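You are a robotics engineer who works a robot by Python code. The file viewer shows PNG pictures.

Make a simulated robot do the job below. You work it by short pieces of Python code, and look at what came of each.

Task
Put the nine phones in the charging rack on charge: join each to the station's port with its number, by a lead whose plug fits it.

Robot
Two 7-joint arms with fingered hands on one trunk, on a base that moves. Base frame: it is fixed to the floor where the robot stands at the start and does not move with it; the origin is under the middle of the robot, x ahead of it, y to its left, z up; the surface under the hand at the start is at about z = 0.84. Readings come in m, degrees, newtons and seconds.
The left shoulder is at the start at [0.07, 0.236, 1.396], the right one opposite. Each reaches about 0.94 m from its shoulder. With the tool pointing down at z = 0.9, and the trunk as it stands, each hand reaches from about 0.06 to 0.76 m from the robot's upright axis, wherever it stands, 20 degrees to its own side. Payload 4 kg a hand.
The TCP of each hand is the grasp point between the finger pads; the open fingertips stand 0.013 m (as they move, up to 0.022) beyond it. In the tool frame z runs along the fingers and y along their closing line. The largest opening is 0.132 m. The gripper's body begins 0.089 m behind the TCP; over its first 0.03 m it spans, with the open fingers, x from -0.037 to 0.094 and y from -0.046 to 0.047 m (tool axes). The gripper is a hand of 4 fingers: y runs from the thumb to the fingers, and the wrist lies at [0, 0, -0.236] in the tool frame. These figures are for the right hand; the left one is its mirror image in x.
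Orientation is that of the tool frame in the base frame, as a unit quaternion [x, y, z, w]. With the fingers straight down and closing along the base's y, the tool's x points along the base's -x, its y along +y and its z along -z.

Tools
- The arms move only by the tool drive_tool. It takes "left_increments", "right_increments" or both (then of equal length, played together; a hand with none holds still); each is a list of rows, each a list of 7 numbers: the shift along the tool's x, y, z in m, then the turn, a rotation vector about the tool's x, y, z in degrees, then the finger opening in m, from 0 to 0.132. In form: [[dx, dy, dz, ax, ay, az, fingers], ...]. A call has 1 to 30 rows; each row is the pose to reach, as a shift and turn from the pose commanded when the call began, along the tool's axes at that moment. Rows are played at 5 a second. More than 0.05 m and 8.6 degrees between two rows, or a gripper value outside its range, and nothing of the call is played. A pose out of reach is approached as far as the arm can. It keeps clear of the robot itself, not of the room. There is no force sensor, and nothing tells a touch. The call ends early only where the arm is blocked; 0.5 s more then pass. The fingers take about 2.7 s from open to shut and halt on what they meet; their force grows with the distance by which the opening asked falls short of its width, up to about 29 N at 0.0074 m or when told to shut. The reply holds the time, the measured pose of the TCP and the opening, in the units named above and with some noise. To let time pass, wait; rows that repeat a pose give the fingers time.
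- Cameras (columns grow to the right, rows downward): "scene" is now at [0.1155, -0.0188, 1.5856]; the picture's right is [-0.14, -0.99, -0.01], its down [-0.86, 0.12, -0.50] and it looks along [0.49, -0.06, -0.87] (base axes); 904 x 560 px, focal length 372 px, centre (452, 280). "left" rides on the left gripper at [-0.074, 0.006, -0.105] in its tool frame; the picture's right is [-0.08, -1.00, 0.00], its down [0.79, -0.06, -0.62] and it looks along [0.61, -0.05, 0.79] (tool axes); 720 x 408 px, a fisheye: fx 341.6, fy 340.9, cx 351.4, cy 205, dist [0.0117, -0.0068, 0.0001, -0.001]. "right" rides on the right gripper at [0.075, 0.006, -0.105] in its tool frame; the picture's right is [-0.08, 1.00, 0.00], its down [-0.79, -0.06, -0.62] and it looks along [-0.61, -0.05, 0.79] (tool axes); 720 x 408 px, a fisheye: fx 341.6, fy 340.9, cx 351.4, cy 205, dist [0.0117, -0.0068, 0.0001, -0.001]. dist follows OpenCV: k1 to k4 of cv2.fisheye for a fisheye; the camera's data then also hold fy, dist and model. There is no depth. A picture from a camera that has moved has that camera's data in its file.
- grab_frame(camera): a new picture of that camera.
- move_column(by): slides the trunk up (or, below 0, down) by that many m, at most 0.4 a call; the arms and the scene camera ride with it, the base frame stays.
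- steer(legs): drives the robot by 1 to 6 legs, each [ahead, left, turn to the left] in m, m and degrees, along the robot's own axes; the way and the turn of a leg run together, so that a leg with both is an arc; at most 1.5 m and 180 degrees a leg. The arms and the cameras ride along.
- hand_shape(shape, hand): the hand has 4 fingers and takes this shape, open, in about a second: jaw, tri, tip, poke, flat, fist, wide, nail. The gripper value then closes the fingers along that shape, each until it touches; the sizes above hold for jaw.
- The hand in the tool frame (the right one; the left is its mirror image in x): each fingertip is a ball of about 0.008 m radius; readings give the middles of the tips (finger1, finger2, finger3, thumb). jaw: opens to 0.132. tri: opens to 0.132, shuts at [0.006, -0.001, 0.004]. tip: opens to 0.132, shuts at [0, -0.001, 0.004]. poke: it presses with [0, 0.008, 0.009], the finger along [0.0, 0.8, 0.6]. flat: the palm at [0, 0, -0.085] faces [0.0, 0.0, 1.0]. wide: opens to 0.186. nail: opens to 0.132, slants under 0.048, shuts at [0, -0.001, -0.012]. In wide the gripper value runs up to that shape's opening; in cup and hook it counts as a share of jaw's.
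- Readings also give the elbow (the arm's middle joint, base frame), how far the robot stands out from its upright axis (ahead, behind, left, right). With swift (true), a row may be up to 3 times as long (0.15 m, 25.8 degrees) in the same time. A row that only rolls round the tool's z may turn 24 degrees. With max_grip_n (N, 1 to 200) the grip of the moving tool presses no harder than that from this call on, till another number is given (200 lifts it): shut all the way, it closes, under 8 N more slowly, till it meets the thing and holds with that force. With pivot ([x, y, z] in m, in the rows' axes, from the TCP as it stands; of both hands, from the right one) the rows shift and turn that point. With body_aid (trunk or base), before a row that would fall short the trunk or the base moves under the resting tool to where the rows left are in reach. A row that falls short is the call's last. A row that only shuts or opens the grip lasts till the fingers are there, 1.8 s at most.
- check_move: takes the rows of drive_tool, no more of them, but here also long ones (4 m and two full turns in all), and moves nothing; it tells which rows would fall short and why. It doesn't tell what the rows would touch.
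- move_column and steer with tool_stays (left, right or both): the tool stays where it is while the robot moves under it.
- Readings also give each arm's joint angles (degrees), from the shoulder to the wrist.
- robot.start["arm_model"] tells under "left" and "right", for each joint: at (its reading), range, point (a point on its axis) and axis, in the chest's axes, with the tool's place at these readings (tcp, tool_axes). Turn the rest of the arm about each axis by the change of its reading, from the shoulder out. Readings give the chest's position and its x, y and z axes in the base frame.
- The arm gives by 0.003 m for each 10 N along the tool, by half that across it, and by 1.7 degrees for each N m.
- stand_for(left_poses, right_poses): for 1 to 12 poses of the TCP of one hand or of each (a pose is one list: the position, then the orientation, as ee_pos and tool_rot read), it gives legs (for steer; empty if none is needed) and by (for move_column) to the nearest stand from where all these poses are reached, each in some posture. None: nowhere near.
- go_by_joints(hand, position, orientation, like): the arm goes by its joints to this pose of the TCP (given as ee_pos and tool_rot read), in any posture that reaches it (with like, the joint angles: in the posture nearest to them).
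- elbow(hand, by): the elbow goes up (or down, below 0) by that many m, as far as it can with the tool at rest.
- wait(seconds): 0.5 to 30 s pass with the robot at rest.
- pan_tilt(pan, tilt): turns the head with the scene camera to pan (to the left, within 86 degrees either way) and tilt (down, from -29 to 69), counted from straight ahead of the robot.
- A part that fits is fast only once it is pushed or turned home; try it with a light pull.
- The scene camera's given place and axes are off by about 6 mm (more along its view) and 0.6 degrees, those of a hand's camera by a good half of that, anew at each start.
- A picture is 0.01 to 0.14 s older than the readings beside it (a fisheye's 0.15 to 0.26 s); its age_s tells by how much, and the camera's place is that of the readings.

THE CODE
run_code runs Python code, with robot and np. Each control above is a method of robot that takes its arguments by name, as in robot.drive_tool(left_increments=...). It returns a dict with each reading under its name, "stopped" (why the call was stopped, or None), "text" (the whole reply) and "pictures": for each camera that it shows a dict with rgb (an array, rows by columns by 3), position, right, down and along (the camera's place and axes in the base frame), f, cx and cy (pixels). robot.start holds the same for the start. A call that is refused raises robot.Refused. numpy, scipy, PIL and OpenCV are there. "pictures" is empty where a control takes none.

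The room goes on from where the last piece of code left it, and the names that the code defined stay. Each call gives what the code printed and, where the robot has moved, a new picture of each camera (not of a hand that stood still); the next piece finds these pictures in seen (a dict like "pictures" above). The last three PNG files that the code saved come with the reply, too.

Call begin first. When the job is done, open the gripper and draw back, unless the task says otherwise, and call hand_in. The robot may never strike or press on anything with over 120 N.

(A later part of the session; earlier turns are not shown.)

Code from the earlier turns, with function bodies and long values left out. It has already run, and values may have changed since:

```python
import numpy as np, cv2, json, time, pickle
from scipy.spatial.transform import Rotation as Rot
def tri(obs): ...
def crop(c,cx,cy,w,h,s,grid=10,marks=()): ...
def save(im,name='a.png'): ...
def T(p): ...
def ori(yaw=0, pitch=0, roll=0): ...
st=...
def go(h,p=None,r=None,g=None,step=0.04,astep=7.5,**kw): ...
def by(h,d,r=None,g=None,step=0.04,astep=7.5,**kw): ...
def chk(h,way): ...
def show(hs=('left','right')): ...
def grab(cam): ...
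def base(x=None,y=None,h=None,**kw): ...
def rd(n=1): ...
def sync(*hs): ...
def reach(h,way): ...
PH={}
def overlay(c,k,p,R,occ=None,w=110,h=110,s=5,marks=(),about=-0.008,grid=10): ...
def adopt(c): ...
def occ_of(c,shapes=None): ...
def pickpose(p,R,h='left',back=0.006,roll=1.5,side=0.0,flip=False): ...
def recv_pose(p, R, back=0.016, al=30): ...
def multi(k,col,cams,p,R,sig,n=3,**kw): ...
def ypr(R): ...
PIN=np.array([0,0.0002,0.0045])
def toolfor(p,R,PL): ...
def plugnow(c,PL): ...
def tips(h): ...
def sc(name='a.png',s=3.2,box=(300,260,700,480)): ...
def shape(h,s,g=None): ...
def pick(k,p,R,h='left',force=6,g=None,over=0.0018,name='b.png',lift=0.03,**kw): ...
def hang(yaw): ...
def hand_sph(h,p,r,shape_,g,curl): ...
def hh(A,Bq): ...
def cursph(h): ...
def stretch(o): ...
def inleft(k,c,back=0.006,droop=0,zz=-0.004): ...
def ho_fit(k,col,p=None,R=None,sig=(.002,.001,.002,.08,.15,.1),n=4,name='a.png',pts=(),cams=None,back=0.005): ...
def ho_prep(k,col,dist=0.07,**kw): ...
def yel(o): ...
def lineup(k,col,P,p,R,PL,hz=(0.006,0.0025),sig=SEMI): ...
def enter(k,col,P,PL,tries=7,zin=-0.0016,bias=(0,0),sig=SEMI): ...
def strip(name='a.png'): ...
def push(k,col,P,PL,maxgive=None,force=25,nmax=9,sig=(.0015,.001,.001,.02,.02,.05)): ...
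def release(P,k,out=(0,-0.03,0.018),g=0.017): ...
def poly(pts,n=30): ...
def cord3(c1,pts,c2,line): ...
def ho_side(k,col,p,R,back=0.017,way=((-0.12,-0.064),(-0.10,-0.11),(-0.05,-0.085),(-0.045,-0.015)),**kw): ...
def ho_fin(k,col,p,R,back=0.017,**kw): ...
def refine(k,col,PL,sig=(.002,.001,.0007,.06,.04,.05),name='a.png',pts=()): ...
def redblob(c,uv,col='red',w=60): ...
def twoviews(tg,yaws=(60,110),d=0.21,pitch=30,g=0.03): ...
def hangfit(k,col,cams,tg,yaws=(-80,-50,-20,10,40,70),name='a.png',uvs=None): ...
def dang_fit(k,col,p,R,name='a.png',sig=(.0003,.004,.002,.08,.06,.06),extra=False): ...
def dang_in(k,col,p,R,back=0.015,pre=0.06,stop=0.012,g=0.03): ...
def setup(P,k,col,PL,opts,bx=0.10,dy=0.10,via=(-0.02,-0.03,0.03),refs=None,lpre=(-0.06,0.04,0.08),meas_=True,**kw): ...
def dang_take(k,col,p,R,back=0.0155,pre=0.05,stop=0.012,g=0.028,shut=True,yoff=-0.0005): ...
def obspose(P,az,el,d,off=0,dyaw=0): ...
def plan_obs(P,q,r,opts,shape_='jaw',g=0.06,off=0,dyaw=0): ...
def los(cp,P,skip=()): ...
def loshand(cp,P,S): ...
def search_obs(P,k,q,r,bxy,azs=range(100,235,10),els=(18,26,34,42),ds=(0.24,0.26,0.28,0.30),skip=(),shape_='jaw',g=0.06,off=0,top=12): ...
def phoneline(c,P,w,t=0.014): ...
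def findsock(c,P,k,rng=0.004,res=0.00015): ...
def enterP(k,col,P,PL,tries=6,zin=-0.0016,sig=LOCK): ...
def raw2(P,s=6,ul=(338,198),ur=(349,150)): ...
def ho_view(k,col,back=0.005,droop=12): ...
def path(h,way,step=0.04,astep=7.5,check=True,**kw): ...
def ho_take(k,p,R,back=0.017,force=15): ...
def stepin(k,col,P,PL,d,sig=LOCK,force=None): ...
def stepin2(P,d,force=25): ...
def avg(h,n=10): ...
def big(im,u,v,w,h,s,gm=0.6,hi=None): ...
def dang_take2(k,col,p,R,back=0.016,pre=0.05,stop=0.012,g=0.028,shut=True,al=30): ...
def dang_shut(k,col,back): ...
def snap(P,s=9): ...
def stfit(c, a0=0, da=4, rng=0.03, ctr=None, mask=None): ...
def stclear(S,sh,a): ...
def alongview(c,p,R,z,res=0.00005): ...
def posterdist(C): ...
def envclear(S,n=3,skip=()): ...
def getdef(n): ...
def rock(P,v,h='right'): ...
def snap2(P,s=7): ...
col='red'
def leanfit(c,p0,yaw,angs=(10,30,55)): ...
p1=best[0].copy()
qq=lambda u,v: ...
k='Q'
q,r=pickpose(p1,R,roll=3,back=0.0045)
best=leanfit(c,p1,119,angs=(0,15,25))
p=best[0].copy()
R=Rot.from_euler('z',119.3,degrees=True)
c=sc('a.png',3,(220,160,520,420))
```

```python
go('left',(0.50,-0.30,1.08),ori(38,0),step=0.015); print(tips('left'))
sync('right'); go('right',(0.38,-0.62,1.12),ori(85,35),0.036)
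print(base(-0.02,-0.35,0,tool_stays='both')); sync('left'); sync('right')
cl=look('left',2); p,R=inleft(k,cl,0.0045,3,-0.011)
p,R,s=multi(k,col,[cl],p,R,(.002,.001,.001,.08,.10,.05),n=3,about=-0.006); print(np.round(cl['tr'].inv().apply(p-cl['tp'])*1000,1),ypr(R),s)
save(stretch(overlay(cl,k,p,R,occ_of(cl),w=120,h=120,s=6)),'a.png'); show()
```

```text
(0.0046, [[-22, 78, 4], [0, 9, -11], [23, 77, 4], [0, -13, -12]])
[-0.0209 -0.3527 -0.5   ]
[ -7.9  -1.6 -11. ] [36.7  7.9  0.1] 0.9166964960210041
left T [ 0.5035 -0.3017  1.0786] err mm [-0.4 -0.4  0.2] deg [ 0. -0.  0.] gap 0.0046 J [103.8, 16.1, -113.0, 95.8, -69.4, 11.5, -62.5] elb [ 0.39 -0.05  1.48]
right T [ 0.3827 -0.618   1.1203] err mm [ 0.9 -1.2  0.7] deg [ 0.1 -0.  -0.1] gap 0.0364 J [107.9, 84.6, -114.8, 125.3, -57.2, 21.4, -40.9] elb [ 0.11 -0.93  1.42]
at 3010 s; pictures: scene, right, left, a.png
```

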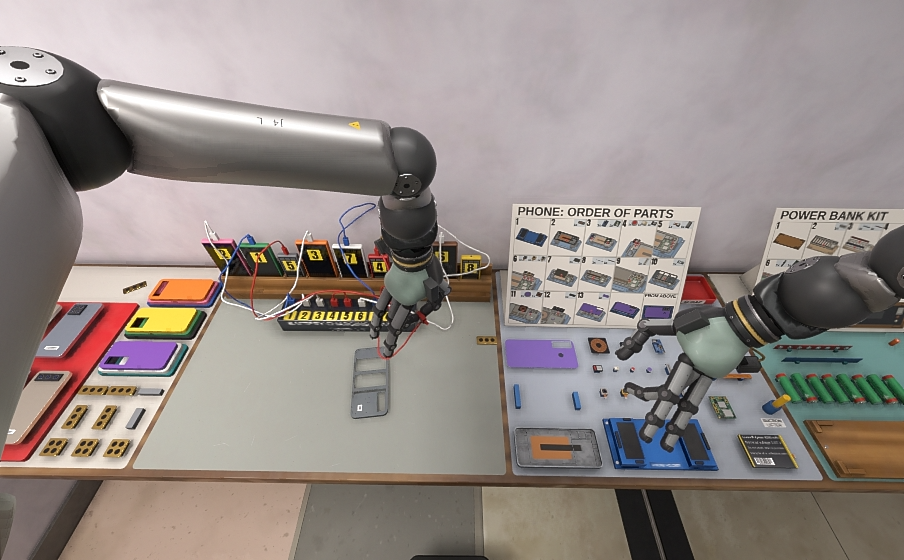

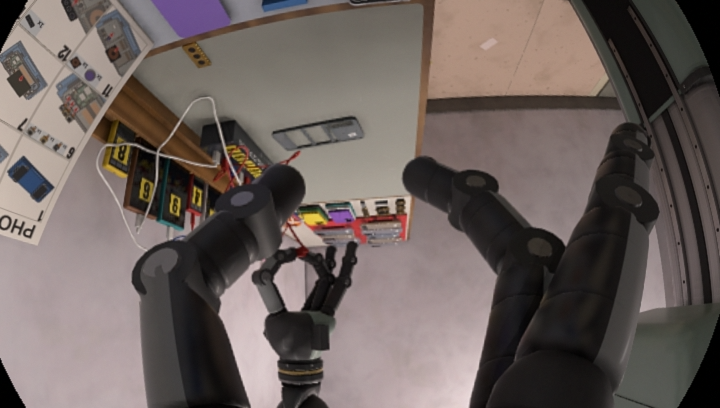

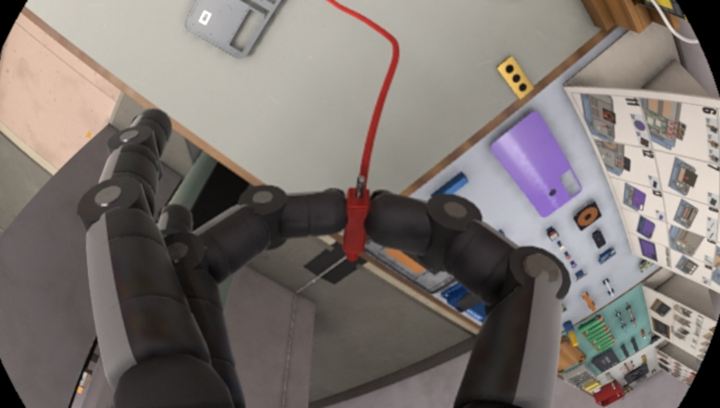

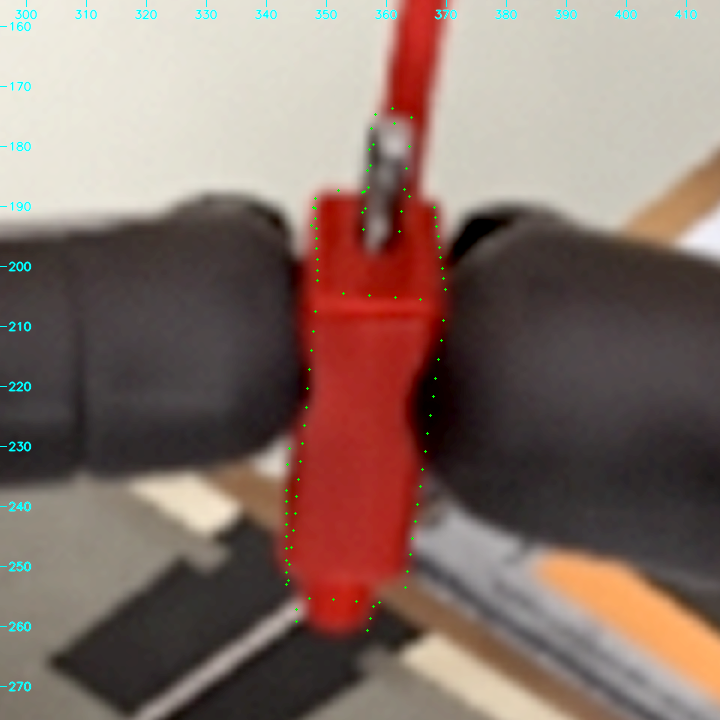

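```python
pR,rR=recv_pose(p,R); zR=T(rR.apply([0,0,1])); sync('right')
way=[(pR-0.17*zR+R.apply([0,-0.03,0.01]),rR)]
print(reach('right',way))
go('right',*way[0],0.036,step=0.03); sync('right'); go('right',pR+R.apply([-0.06,-0.08,0]),rR,step=0.02)
rd(); cams=[grab('left',2),grab('right',2)]
p,R=inleft(k,cams[0],0.006,3,-0.011)
p,R=ho_fit(k,col,p,R,cams=cams,sig=(.002,.001,.002,.10,.15,.08),n=5)
```

```text
True
plug [ 0.5108 -0.2989  1.0879] [36.4  1.2  3.8] sc 1.37 in left [ -6.8  -2.2 -10.2] right pinch in plug [-75.4 -79.5  15.7]
at 3016 s; pictures: scene, right, a.png
```

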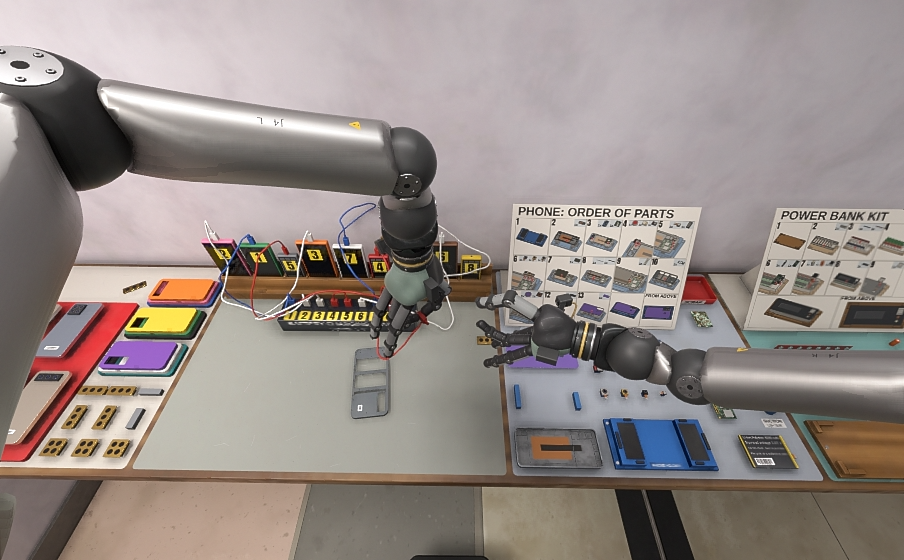

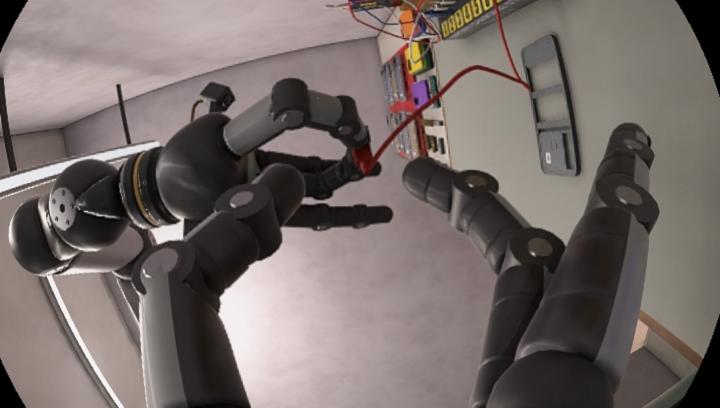

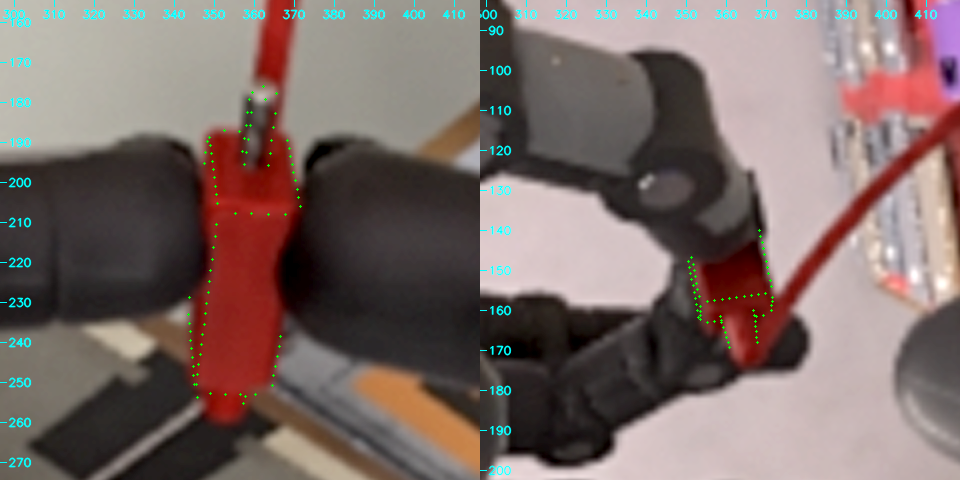

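```python
cl,cr=cams
C=cord3(cl,[(365,165),(372,130),(385,95),(395,65),(397,44),(380,30),(350,14),(330,2)],cr,[(366,170),(380,150),(400,128),(440,93),(460,73),(474,67),(500,73),(528,88)])
print(np.round(C,3)); print(np.round(R.inv().apply(C-p)*1000))
```

```text
[[ 0.509 -0.304  1.059]
 [ 0.518 -0.301  1.044]
 [ 0.53  -0.3    1.024]
 [ 0.542 -0.297  1.007]
 [ 0.548 -0.293  0.992]
 [ 0.548 -0.282  0.987]
 [ 0.545 -0.263  0.993]
 [ 0.538 -0.252  0.94 ]]
[[  -4.   -5.  -28.]
 [   6.   -9.  -43.]
 [  16.  -16.  -62.]
 [  28.  -23.  -79.]
 [  36.  -24.  -93.]
 [  42.  -15.  -99.]
 [  51.    2.  -94.]
 [  53.   12. -148.]]
at 3016 s; pictures: none, as the robot has not moved
```

```python
PLl=(cl['tr'].inv().apply(p-cl['tp']),cl['tr'].inv()*R)
sync('left'); go('left',(0.565,-0.275,1.075),ori(38,12),step=0.015); cl=look('left')
p,R=plugnow(cl,PLl); pR,rR=recv_pose(p,R); sync('right'); print(chk('right',[(pR+R.apply([-0.06,-0.08,0]),rR),(pR,rR)])[:200])
go('right',pR+R.apply([-0.06,-0.08,0]),rR,step=0.02)
p,R=ho_fit(k,col,p,R,sig=(.0015,.001,.0015,.06,.10,.06),n=3); show()
```

```text
every row is in reach
right fingertips at the last pose, as now bent (base frame): [[0.472, -0.448, 0.984], [0.453, -0.43, 1.061], [0.437, -0.419, 0.981], [0.443, -0.439, 1.113]]
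plug [ 0.5692 -0.2738  1.0879] [ 37.2 -11.6   1.6] sc 1.72 in left [-6.3 -2.  -9.4] right pinch in plug [-75.1 -79.6  -2.3]
left T [ 0.565  -0.2749  1.0775] err mm [-0.   0.1  2.5] deg [-0.1 -0.1  0.2] gap 0.0043 J [105.2, 11.7, -117.4, 89.8, -70.8, 3.8, -64.5] elb [ 0.39 -0.08  1.49]
right T [ 0.5581 -0.3852  1.0675] err mm [ 1.4  1.1 -0.8] deg [ 0.1 -0.1  0.1] gap 0.0365 J [52.3, 38.6, -108.7, 77.8, 49.3, 34.4, -108.6] elb [ 0.27 -0.78  1.23]
at 3020 s; pictures: scene, right, left, a.png
```

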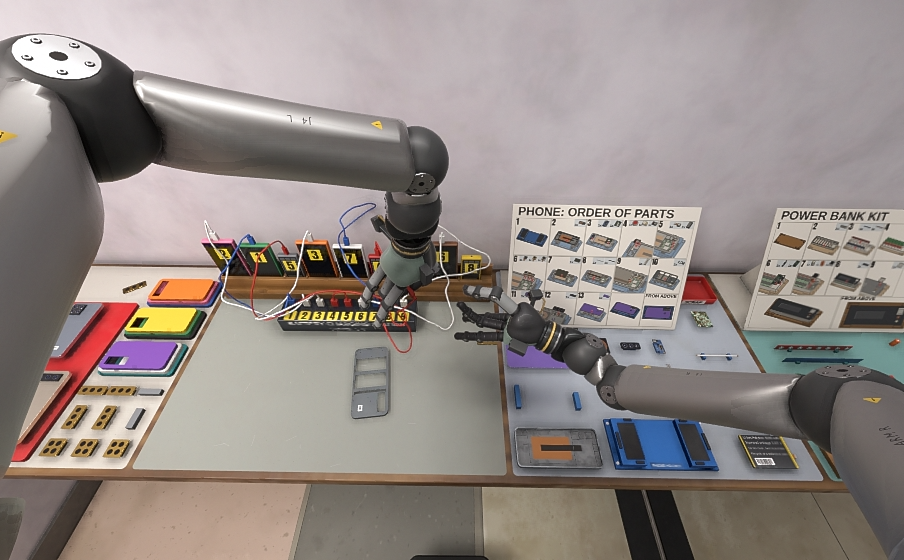

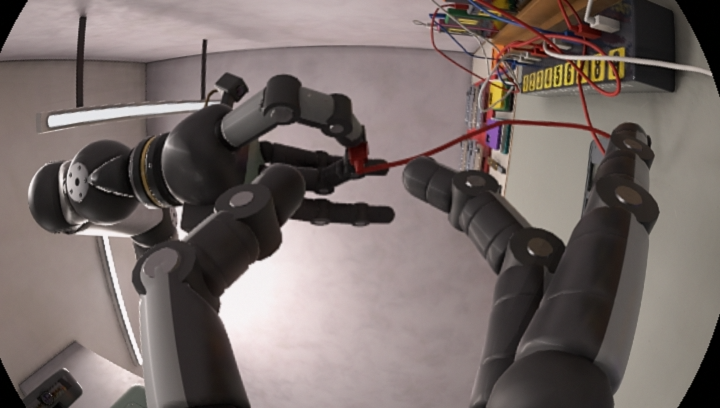

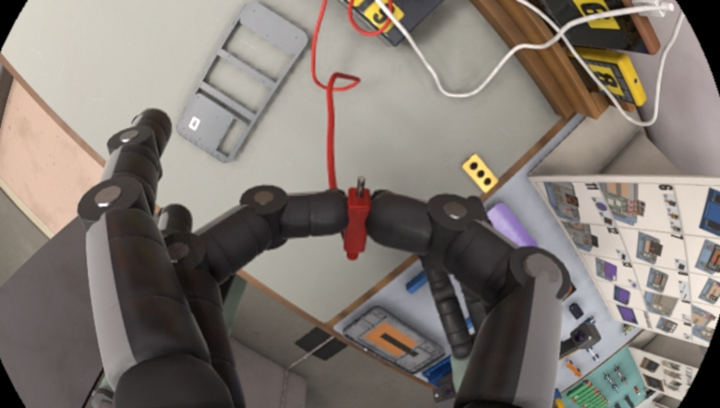

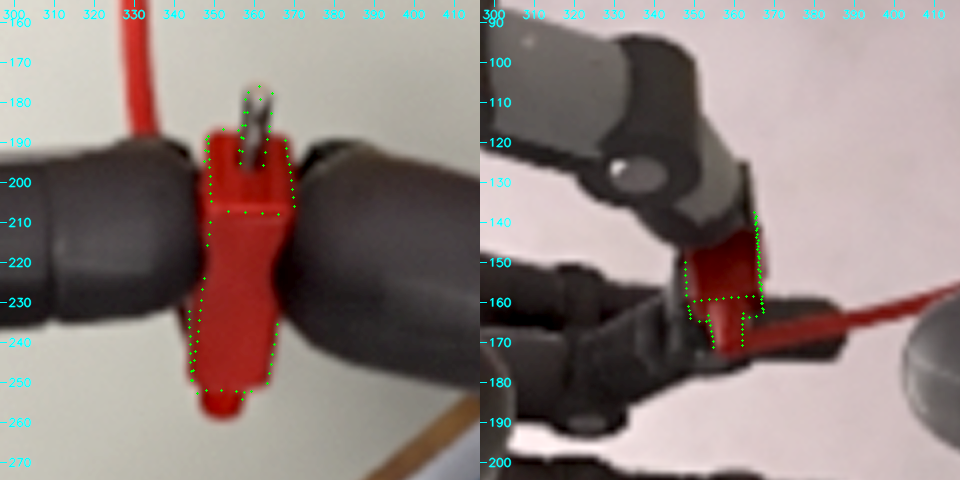

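```python
p,R=ho_side(k,col,p,R,back=0.0165,way=((-0.045,-0.075),(-0.026,-0.023)))
print(hh(cursph('right'),cursph('left')))
```

```text
plug [ 0.5689 -0.2737  1.0871] [ 36.4 -12.    2.8] sc 1.40 in left [-5.6 -2.1 -8.6] right pinch in plug [-27.  -25.6   2.8]
3
at 3022 s; pictures: scene, right, a.png
```

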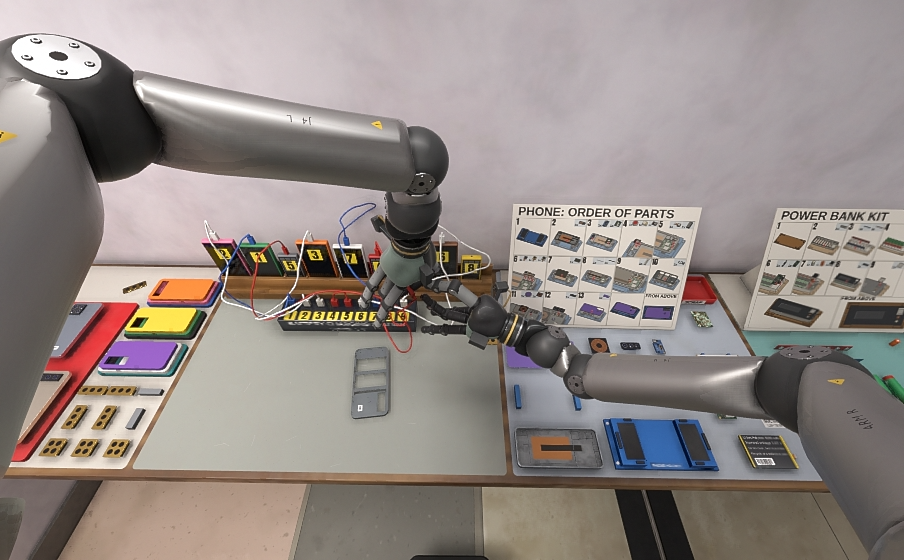

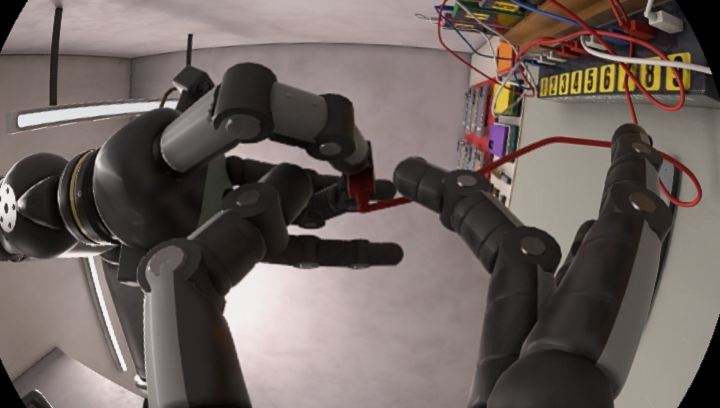

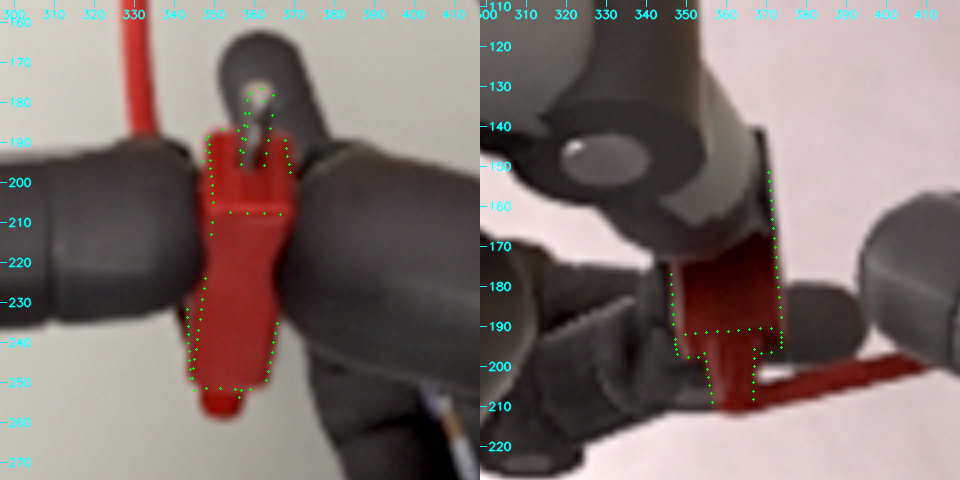

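```python
p,R=ho_fin(k,col,p,R,back=0.0165)
print(hh(cursph('right'),cursph('left')), tips('left'))
```

```text
plug [ 0.5692 -0.2732  1.0878] [ 38.2 -12.6   2.1] sc 1.10 in left [-6.2 -2.  -9.2] right pinch in plug [-18.    1.8  -2. ]
3 (0.0043, [[-22, 78, 4], [-1, 9, -11], [23, 77, 4], [0, -13, -12]])
at 3024 s; pictures: scene, right, a.png
```

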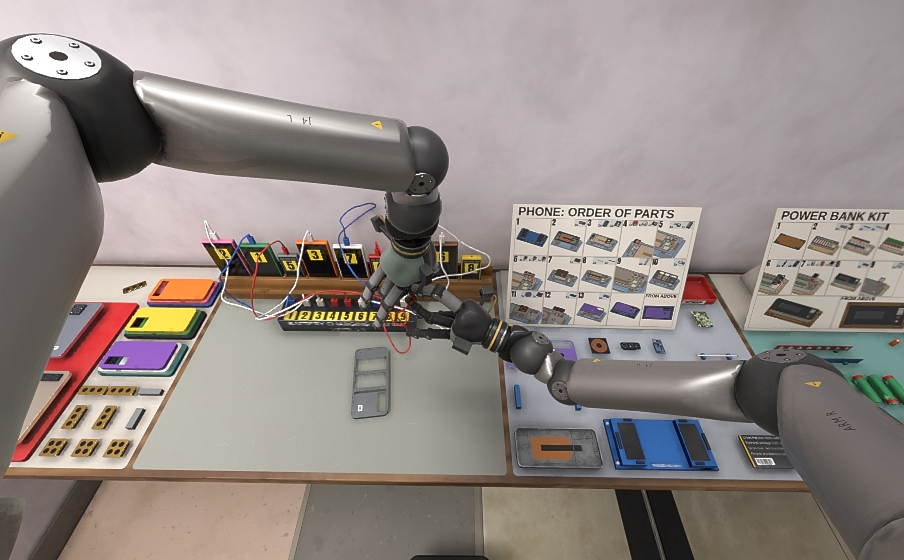

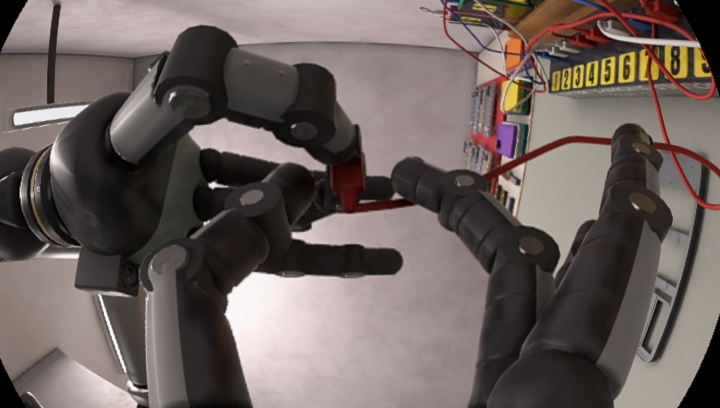

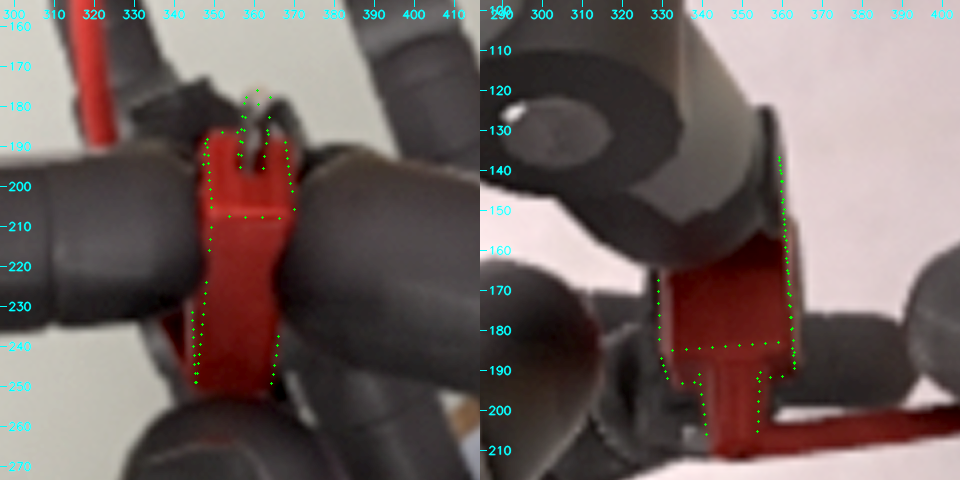

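```python
cr=st.cr; e=np.array([-0.0160,0,0])-R.inv().apply(cr['tp']+cr['tr'].apply(PIN)-p)
by('right',R.apply(e),g=0.018); rd(); print(tips('right'))
p,R=ho_fit(k,col,p,R,sig=(.001,.001,.001,.03,.04,.03),n=3)
cl,cr=st.cams
for c in (cl,cr): print([np.round(R.inv().apply(cr['tp']+cr['tr'].apply(cr['tips']['right'][i])-p)*1000,1) for i in (1,3)]); break
save(np.hstack([stretch(crop(c,352,215,150,150,4,0)) for c in (cl,cr)]),'b.png')
```

```text
(0.0164, [[23, 99, -9], [0, 17, 5], [-24, 101, -11], [0, -18, 4]])
plug [ 0.5692 -0.2731  1.0877] [ 34.4 -11.7   6.5] sc 1.04 in left [-6.3 -1.8 -9.1] right pinch in plug [-15.9  -0.8   1.4]
[array([-15.2,  -1.2, -15.2]), array([-15.8,  -0.1,  20.1])]
at 3026 s; pictures: scene, right, a.png, b.png
```

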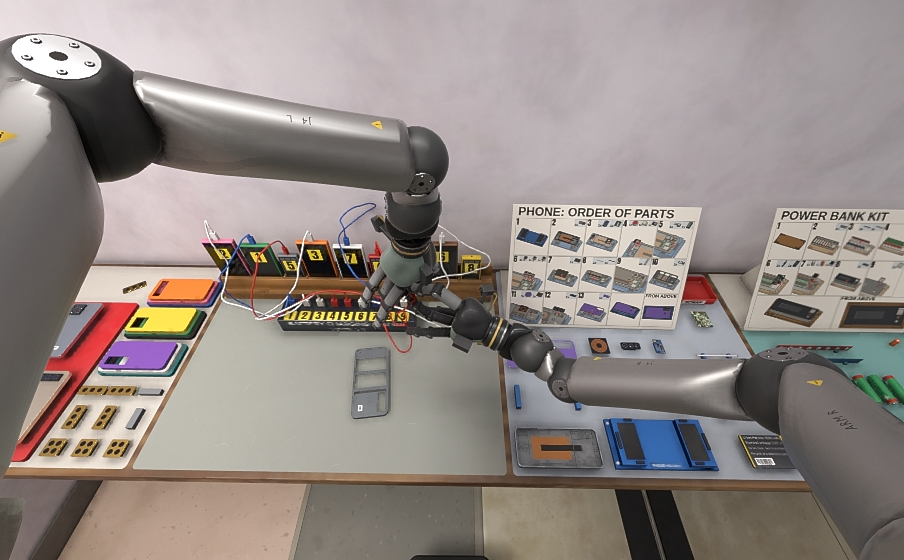

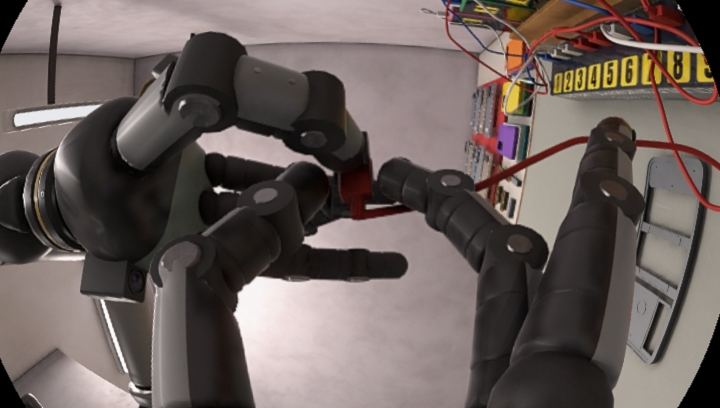

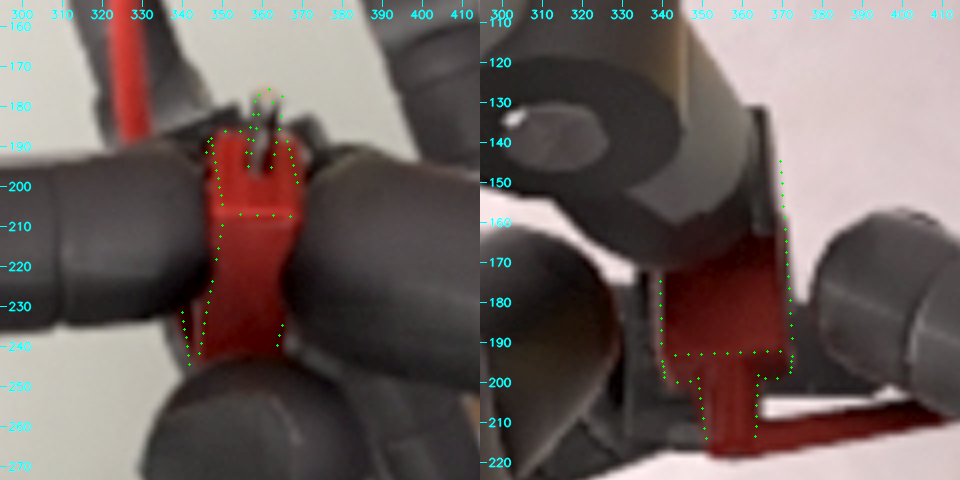

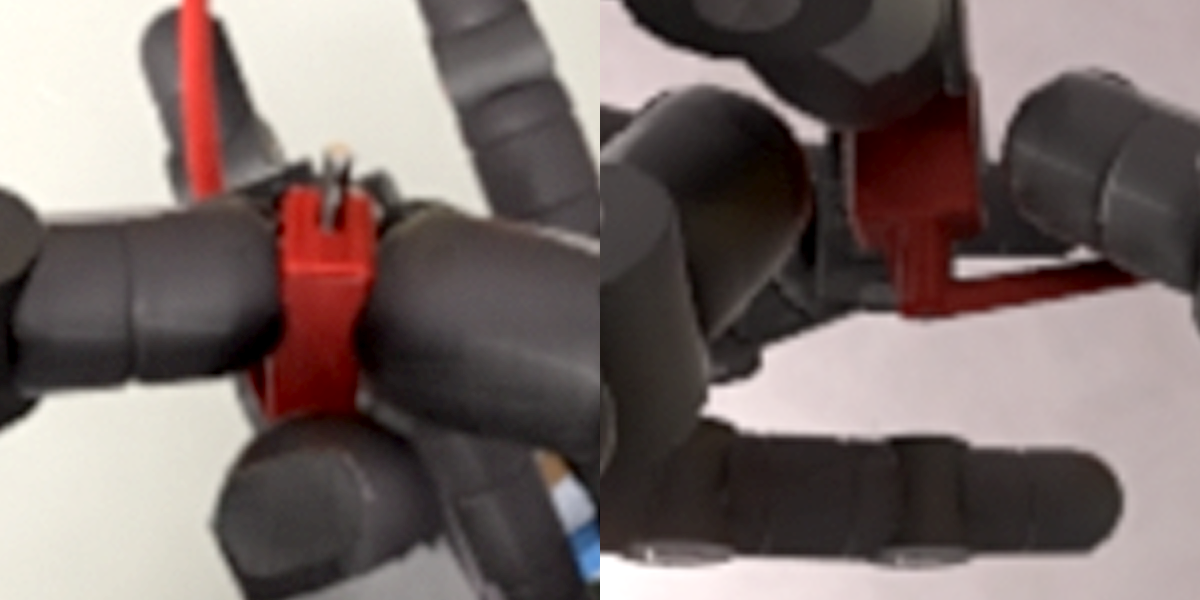

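```python
R=Rot.from_euler('ZYX',[36.5,-11.8,3],degrees=True); print(ypr(R))
by('right',R.apply([0,0.0003,-0.0008])); go('right',g=0.0,max_grip_n=14); rd(); print(tips('right'),tips('left'))
p,R=ho_fit(k,col,p,R,sig=(.001,.001,.001,.03,.04,.03),n=3)
```

```text
[ 36.5 -11.8   3. ]
(0.0066, [[23, 81, 3], [0, 11, 6], [-22, 84, 2], [0, -13, 3]]) (0.0044, [[-22, 78, 4], [-1, 9, -11], [23, 77, 4], [0, -13, -12]])
plug [ 0.5684 -0.2733  1.0881] [ 35.2 -13.8   3.4] sc 0.57 in left [-5.7 -1.5 -9.6] right pinch in plug [-15.9   0.    0.7]
at 3029 s; pictures: scene, right, a.png
```

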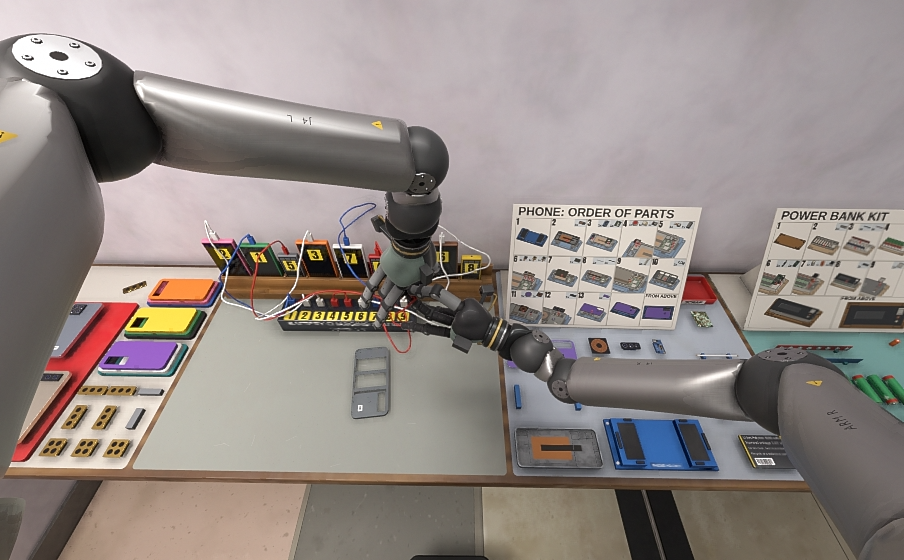

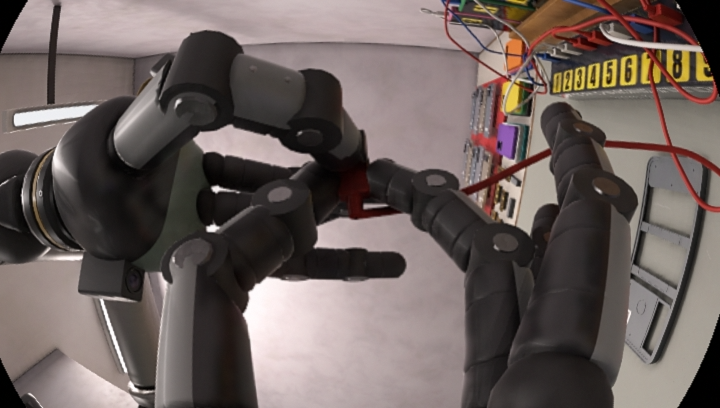

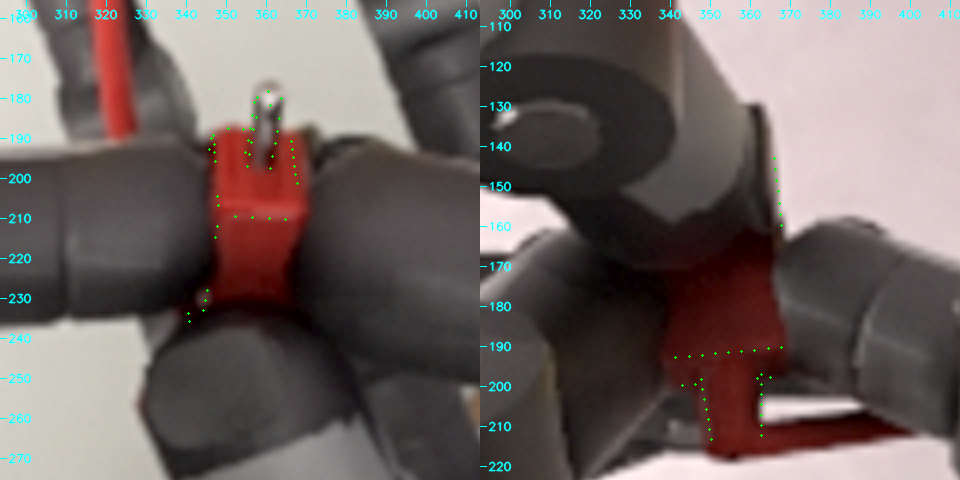

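```python
go('left',g=0.030); by('left',0.035*R.apply([1,0,0])+[0,0,0.004],step=0.012); by('left',0.03*R.apply([0.6,1,0])+[0,0,0.05],step=0.02)
cr=look('right'); Rn=cr['tr'].inv()*R
p0=cr['tp']+cr['tr'].apply(PIN+Rn.apply([0.0155,0,0]))
PL=(cr['tr'].inv().apply(p0-cr['tp']),Rn)
PL=refine(k,col,PL,sig=(.002,.001,.001,.1,.05,.04)); print(tips('right'))
```

```text
sc 1.20 pinch/plug [-16.2  -0.5   0.3] turn [-1.   0.3  1. ] axis in tool [ 0.5  -0.03  0.86]
(0.0065, [[22, 79, 3], [0, 11, 6], [-23, 87, 0], [0, -13, 3]])
at 3035 s; pictures: scene, left, a.png
```

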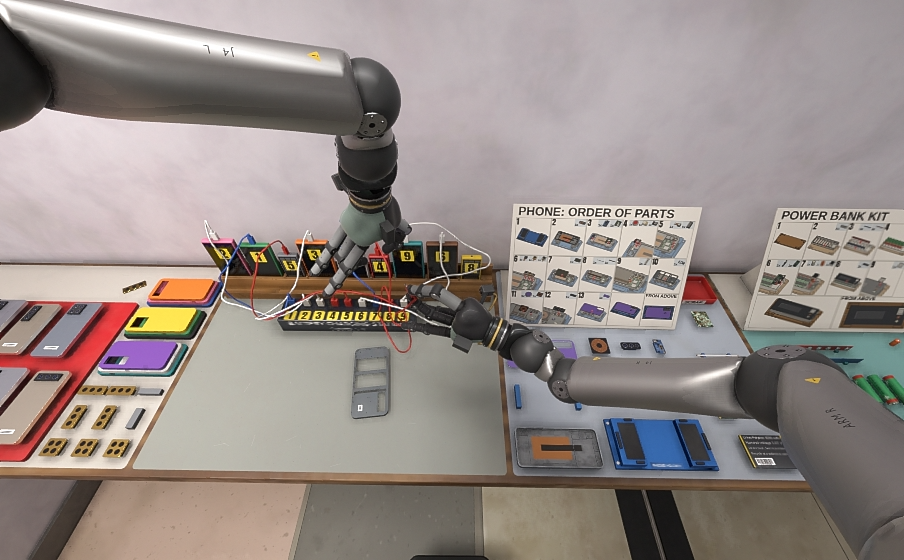

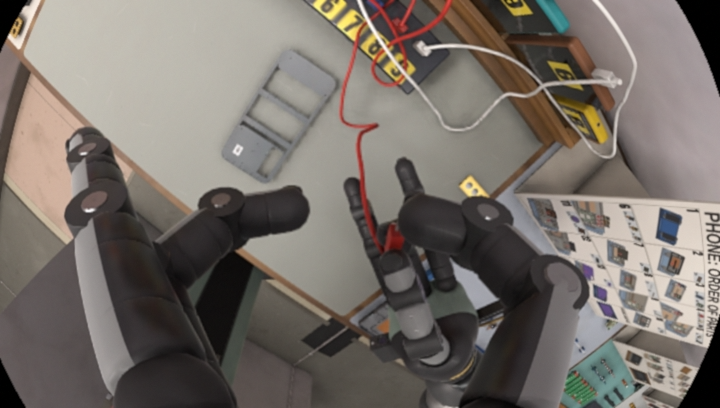

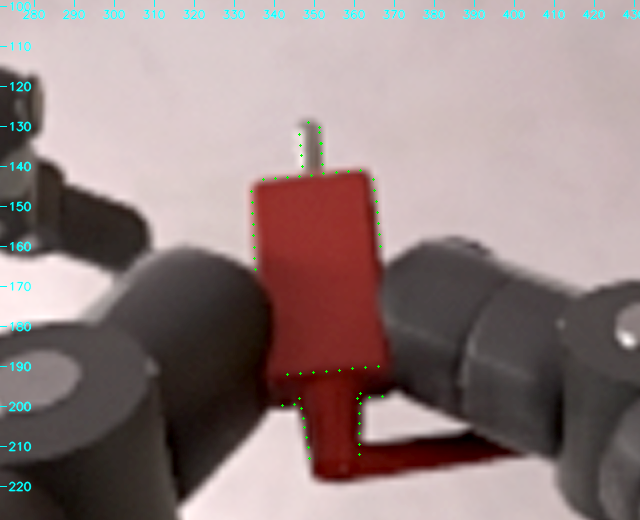

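```python
P=PH[8].copy(); print(P)
for yw in (0,-10,-20,-25,-30,-35,-40,-50):
    Rt=hang(yw); o=[]
    for hz in (0.0,0.021):
        q,r=toolfor(P+[0,0,hz],Rt,PL); o.append(envclear(hand_sph('right',q,r,'tip',0.0065,1),3))
    q,r=toolfor(P,Rt,PL); o.append(envclear(hand_sph('right',q,r,'tip',0.02,None),3))
    print(yw,o,np.round(T(r.apply([0,0,-1])),2))
cl=look('left',2); cS=grab('scene',2)
save(np.hstack([crop(cl,540,85,220,170,4,20),crop(cS,450,270,110,170*110/220*1,8,10)[:680]]),'a.png')
```

```text
[ 0.7597 -0.4082  0.9867]
0 [[(-4, 'poster'), (6, 'ph8'), (23, 'ph6')], [(6, 'poster'), (23, 'ph6'), (26, 'ph8')], [(-4, 'poster'), (10, 'ph8'), (25, 'ph6')]] [ 0.02 -0.5   0.86]
-10 [[(6, 'ph8'), (6, 'poster'), (22, 'ph6')], [(16, 'poster'), (22, 'ph6'), (26, 'ph8')], [(6, 'poster'), (10, 'ph8'), (22, 'ph6')]] [-0.07 -0.5   0.86]
-20 [[(6, 'ph8'), (16, 'poster'), (20, 'ph6')], [(20, 'ph6'), (24, 'poster'), (26, 'ph8')], [(9, 'ph8'), (16, 'poster'), (19, 'ph6')]] [-0.16 -0.48  0.86]
-25 [[(6, 'ph8'), (19, 'ph6'), (20, 'poster')], [(19, 'ph6'), (23, 'poster'), (26, 'ph8')], [(8, 'ph8'), (18, 'ph6'), (19, 'poster')]] [-0.2  -0.46  0.86]
-30 [[(6, 'ph8'), (18, 'ph6'), (20, 'poster')], [(18, 'ph6'), (22, 'poster'), (26, 'ph8')], [(8, 'ph8'), (16, 'ph6'), (18, 'poster')]] [-0.24 -0.44  0.86]
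-35 [[(5, 'ph8'), (17, 'ph6'), (19, 'poster')], [(17, 'ph6'), (21, 'poster'), (26, 'ph8')], [(7, 'ph8'), (15, 'ph6'), (17, 'poster')]] [-0.27 -0.42  0.86]
-40 [[(5, 'ph8'), (17, 'ph6'), (19, 'poster')], [(17, 'ph6'), (20, 'poster'), (26, 'ph8')], [(7, 'ph8'), (13, 'ph6'), (15, 'poster')]] [-0.31 -0.4   0.86]
-50 [[(5, 'ph8'), (14, 'ph6'), (17, 'poster')], [(14, 'ph6'), (18, 'poster'), (23, 'plug_ph6')], [(6, 'ph8'), (11, 'ph6'), (12, 'poster')]] [-0.37 -0.34  0.86]
Traceback (most recent call last):
  File "code477", line 9, in <module>
    save(np.hstack([crop(cl,540,85,220,170,4,20),crop(cS,450,270,110,170*110/220*1,8,10)[:680]]),'a.png')
                                                 ~~~~^^^^^^^^^^^^^^^^^^^^^^^^^^^^^^^^^^^
TypeError: 'float' object cannot be interpreted as an integer
at 3036 s; pictures: scene
```

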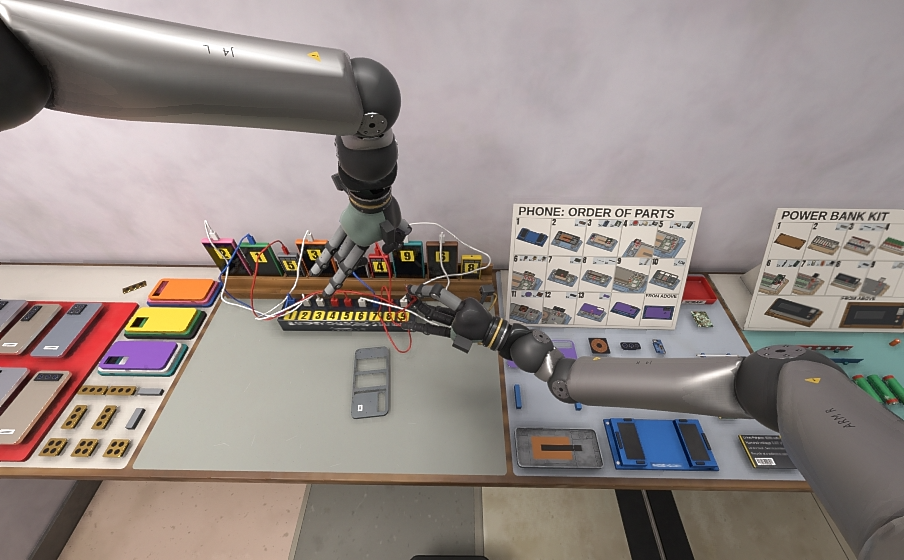

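```python
save(np.hstack([crop(cl,540,85,220,170,4,20),crop(cS,455,275,110,120,6,10)[:680]]),'a.png')
```

```text
at 3036 s; pictures: a.png
```

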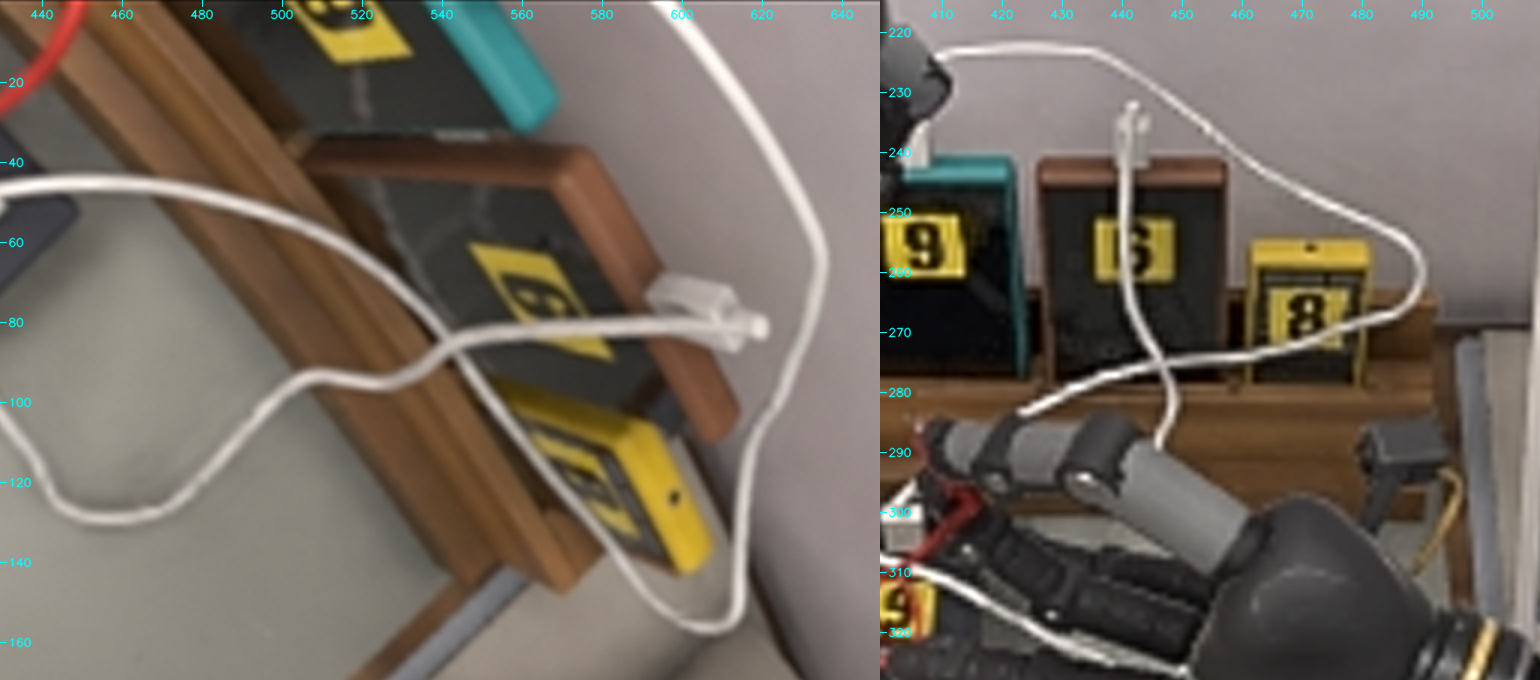

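```python
sline=[(409,224),(416,223),(427,222.5),(436,224),(445,229),(455,236.5),(464,243.5),(478,250.5),(487,254.5),(490,259),(489,264),(486,267),(473,270.5),(461,274),(447,275),(437,277.5),(423,283.5)]
C9=cord3(cl,[(598,3),(612,22),(625,42),(635,62),(631,82),(624,100),(616,120),(614,140),(613,152),(606,157)],cS,sline[:11])
C9b=cord3(cl,[(596,153),(585,140),(570,120),(555,100),(540,80),(520,62),(495,52),(465,45)],cS,sline[10:])
C9=np.vstack([C9,C9b]); print(np.round(C9,3))
C6=cord3(cl,[(612,81),(590,81),(565,82),(543,86),(525,95),(508,93)],cS,[(441.5,232),(440.5,240),(440.5,255),(441.5,266),(446,274),(448.5,281),(446,289)]); print(np.round(C6,3))
print(tri([(cl,(598,123.5)),(cS,(471.3,255.8))]))
```

```text
[[ 1.168 -0.511  0.555]
 [ 0.753 -0.275  1.095]
 [ 0.835 -0.357  0.994]
 [ 0.786 -0.335  1.056]
 [ 0.779 -0.352  1.046]
 [ 0.705 -0.286  1.136]
 [ 0.801 -0.449  0.95 ]
 [ 0.774 -0.448  0.972]
 [ 0.673 -0.279  1.16 ]
 [ 0.75  -0.448  0.98 ]
 [ 0.746 -0.443  0.969]
 [ 0.746 -0.427  0.959]
 [ 0.749 -0.403  0.946]
 [ 0.751 -0.378  0.934]
 [ 0.751 -0.349  0.931]
 [ 0.747 -0.32   0.927]
 [ 0.732 -0.293  0.926]
 [ 0.719 -0.277  0.926]]
[[ 0.757 -0.333  1.053]
 [ 0.75  -0.331  1.032]
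 [ 0.742 -0.331  1.004]
 [ 0.735 -0.336  0.97 ]
 [ 0.726 -0.348  0.933]
 [ 0.718 -0.342  0.915]]
(array([ 0.7594, -0.4035,  0.9874]), [[1.5, 0.2], [-0.3, 0.6]])
at 3036 s; pictures: none, as the robot has not moved
```

```python
st.cords[9]=poly(np.array([[0.76,-0.262,1.07],[0.785,-0.30,1.07],[0.786,-0.335,1.056],[0.779,-0.352,1.046],[0.768,-0.405,1.012],[0.757,-0.448,0.985],[0.746,-0.443,0.969],[0.749,-0.403,0.946],[0.751,-0.349,0.931],[0.747,-0.32,0.927],[0.719,-0.277,0.926]])*1000)/1000
st.cords[6]=poly(np.vstack([C6,[[0.68,-0.335,0.87],[0.64,-0.33,0.85]]])*1000)/1000
print({a:v.shape for a,v in st.cords.items()}); st.cords={a:(v[::max(1,len(v)//150)]) for a,v in st.cords.items()}
st.Rt=hang(-27); q,r=toolfor(P+[0,0,0.008+0.010],st.Rt,PL)
search_obs(P,k,q,r,(0.14,-0.33),azs=range(105,215,8),els=(14,22,30,38),ds=(0.23,0.25,0.27,0.29),skip=('ph8',))
```

```text
{2: (37, 3), 5: (37, 3), 3: (19, 3), 7: (62, 3), 4: (67, 3), 9: (301, 3), 6: (211, 3)}
az el d hands env los_hand los_env cord los_cord sin ik
(105, 38, 0.27, 31, 20, 3, 3, -6, 13, np.float64(0.7), (0.0, 26))
(121, 14, 0.29, 31, 23, 7, 12, 23, 18, np.float64(0.87), (0.0, 32))
(121, 22, 0.29, 34, 19, 5, 12, 25, 18, np.float64(0.87), (0.0, 34))
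(121, 30, 0.29, 40, 22, 3, 12, 18, 18, np.float64(0.87), (0.0, 30))
(129, 14, 0.29, 25, 45, 7, 16, 27, 18, np.float64(0.93), (0.0, 26))
(129, 22, 0.29, 29, 41, 5, 16, 43, 18, np.float64(0.93), (0.0, 29))
(129, 30, 0.27, 18, 27, 3, 16, 24, 18, np.float64(0.93), (0.0, 29))
(145, 14, 0.27, 18, 69, 4, 23, 58, 18, np.float64(1.0), (0.0, 24))
(153, 14, 0.27, 17, 84, 6, 26, 74, 18, np.float64(1.0), (0.0, 24))
(153, 22, 0.27, 25, 81, 4, 26, 77, 18, np.float64(1.0), (0.0, 25))
(161, 22, 0.27, 21, 94, 4, 29, 86, 18, np.float64(0.98), (0.0, 21))
(185, 14, 0.27, 23, 102, 4, 34, 111, 18, np.float64(0.82), (0.0, 3))
(193, 14, 0.27, 25, 91, 8, 35, 107, 18, np.float64(0.74), (0.0107, 0))
(193, 22, 0.27, 23, 94, 5, 35, 110, 18, np.float64(0.74), (0.0, 3))
(201, 14, 0.27, 17, 81, 8, 37, 103, 18, np.float64(0.63), (0.059, 0))
(201, 22, 0.29, 24, 102, 7, 37, 125, 17, np.float64(0.63), (0.0253, 0))
(201, 30, 0.29, 18, 103, 5, 36, 128, 17, np.float64(0.63), (0.0, 1))
(209, 14, 0.29, 15, 88, 9, 38, 118, 17, np.float64(0.52), (0.1312, 0))
at 3036 s; pictures: none, as the robot has not moved
```

```python
sync('left'); go('left',(0.56,-0.08,1.18),ori(70,0)); shape('left','jaw',0.06)
sync('right'); print(chk('right',[((0.57,-0.35,1.09),r)])[:300])
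go('right',(0.57,-0.35,1.09),r,step=0.02,astep=6); print(tips('right')); show()
```

```text
every row is in reach
right fingertips at the last pose, as now bent (base frame): [[0.373, -0.458, 1.077], [0.436, -0.491, 1.087], [0.395, -0.426, 1.104], [0.453, -0.509, 1.088]]
(0.0065, [[23, 77, 4], [0, 11, 6], [-23, 87, 0], [0, -11, 3]])
left T [ 0.5606 -0.0777  1.1806] err mm [0.6 2.3 0.6] deg [ 0.2 -0.  -0. ] gap 0.0604 J [120.6, 37.6, -124.1, 91.7, -75.0, 22.9, -59.5] elb [0.31 0.07 1.55]
right T [ 0.569  -0.3504  1.0897] err mm [-1.  -0.4 -0.3] deg [-0.1 -0.3  0.2] gap 0.0065 J [83.0, 30.7, -88.9, 97.0, -57.7, -6.1, 0.2] elb [ 0.36 -0.74  1.38]
at 3046 s; pictures: scene, right, left
```

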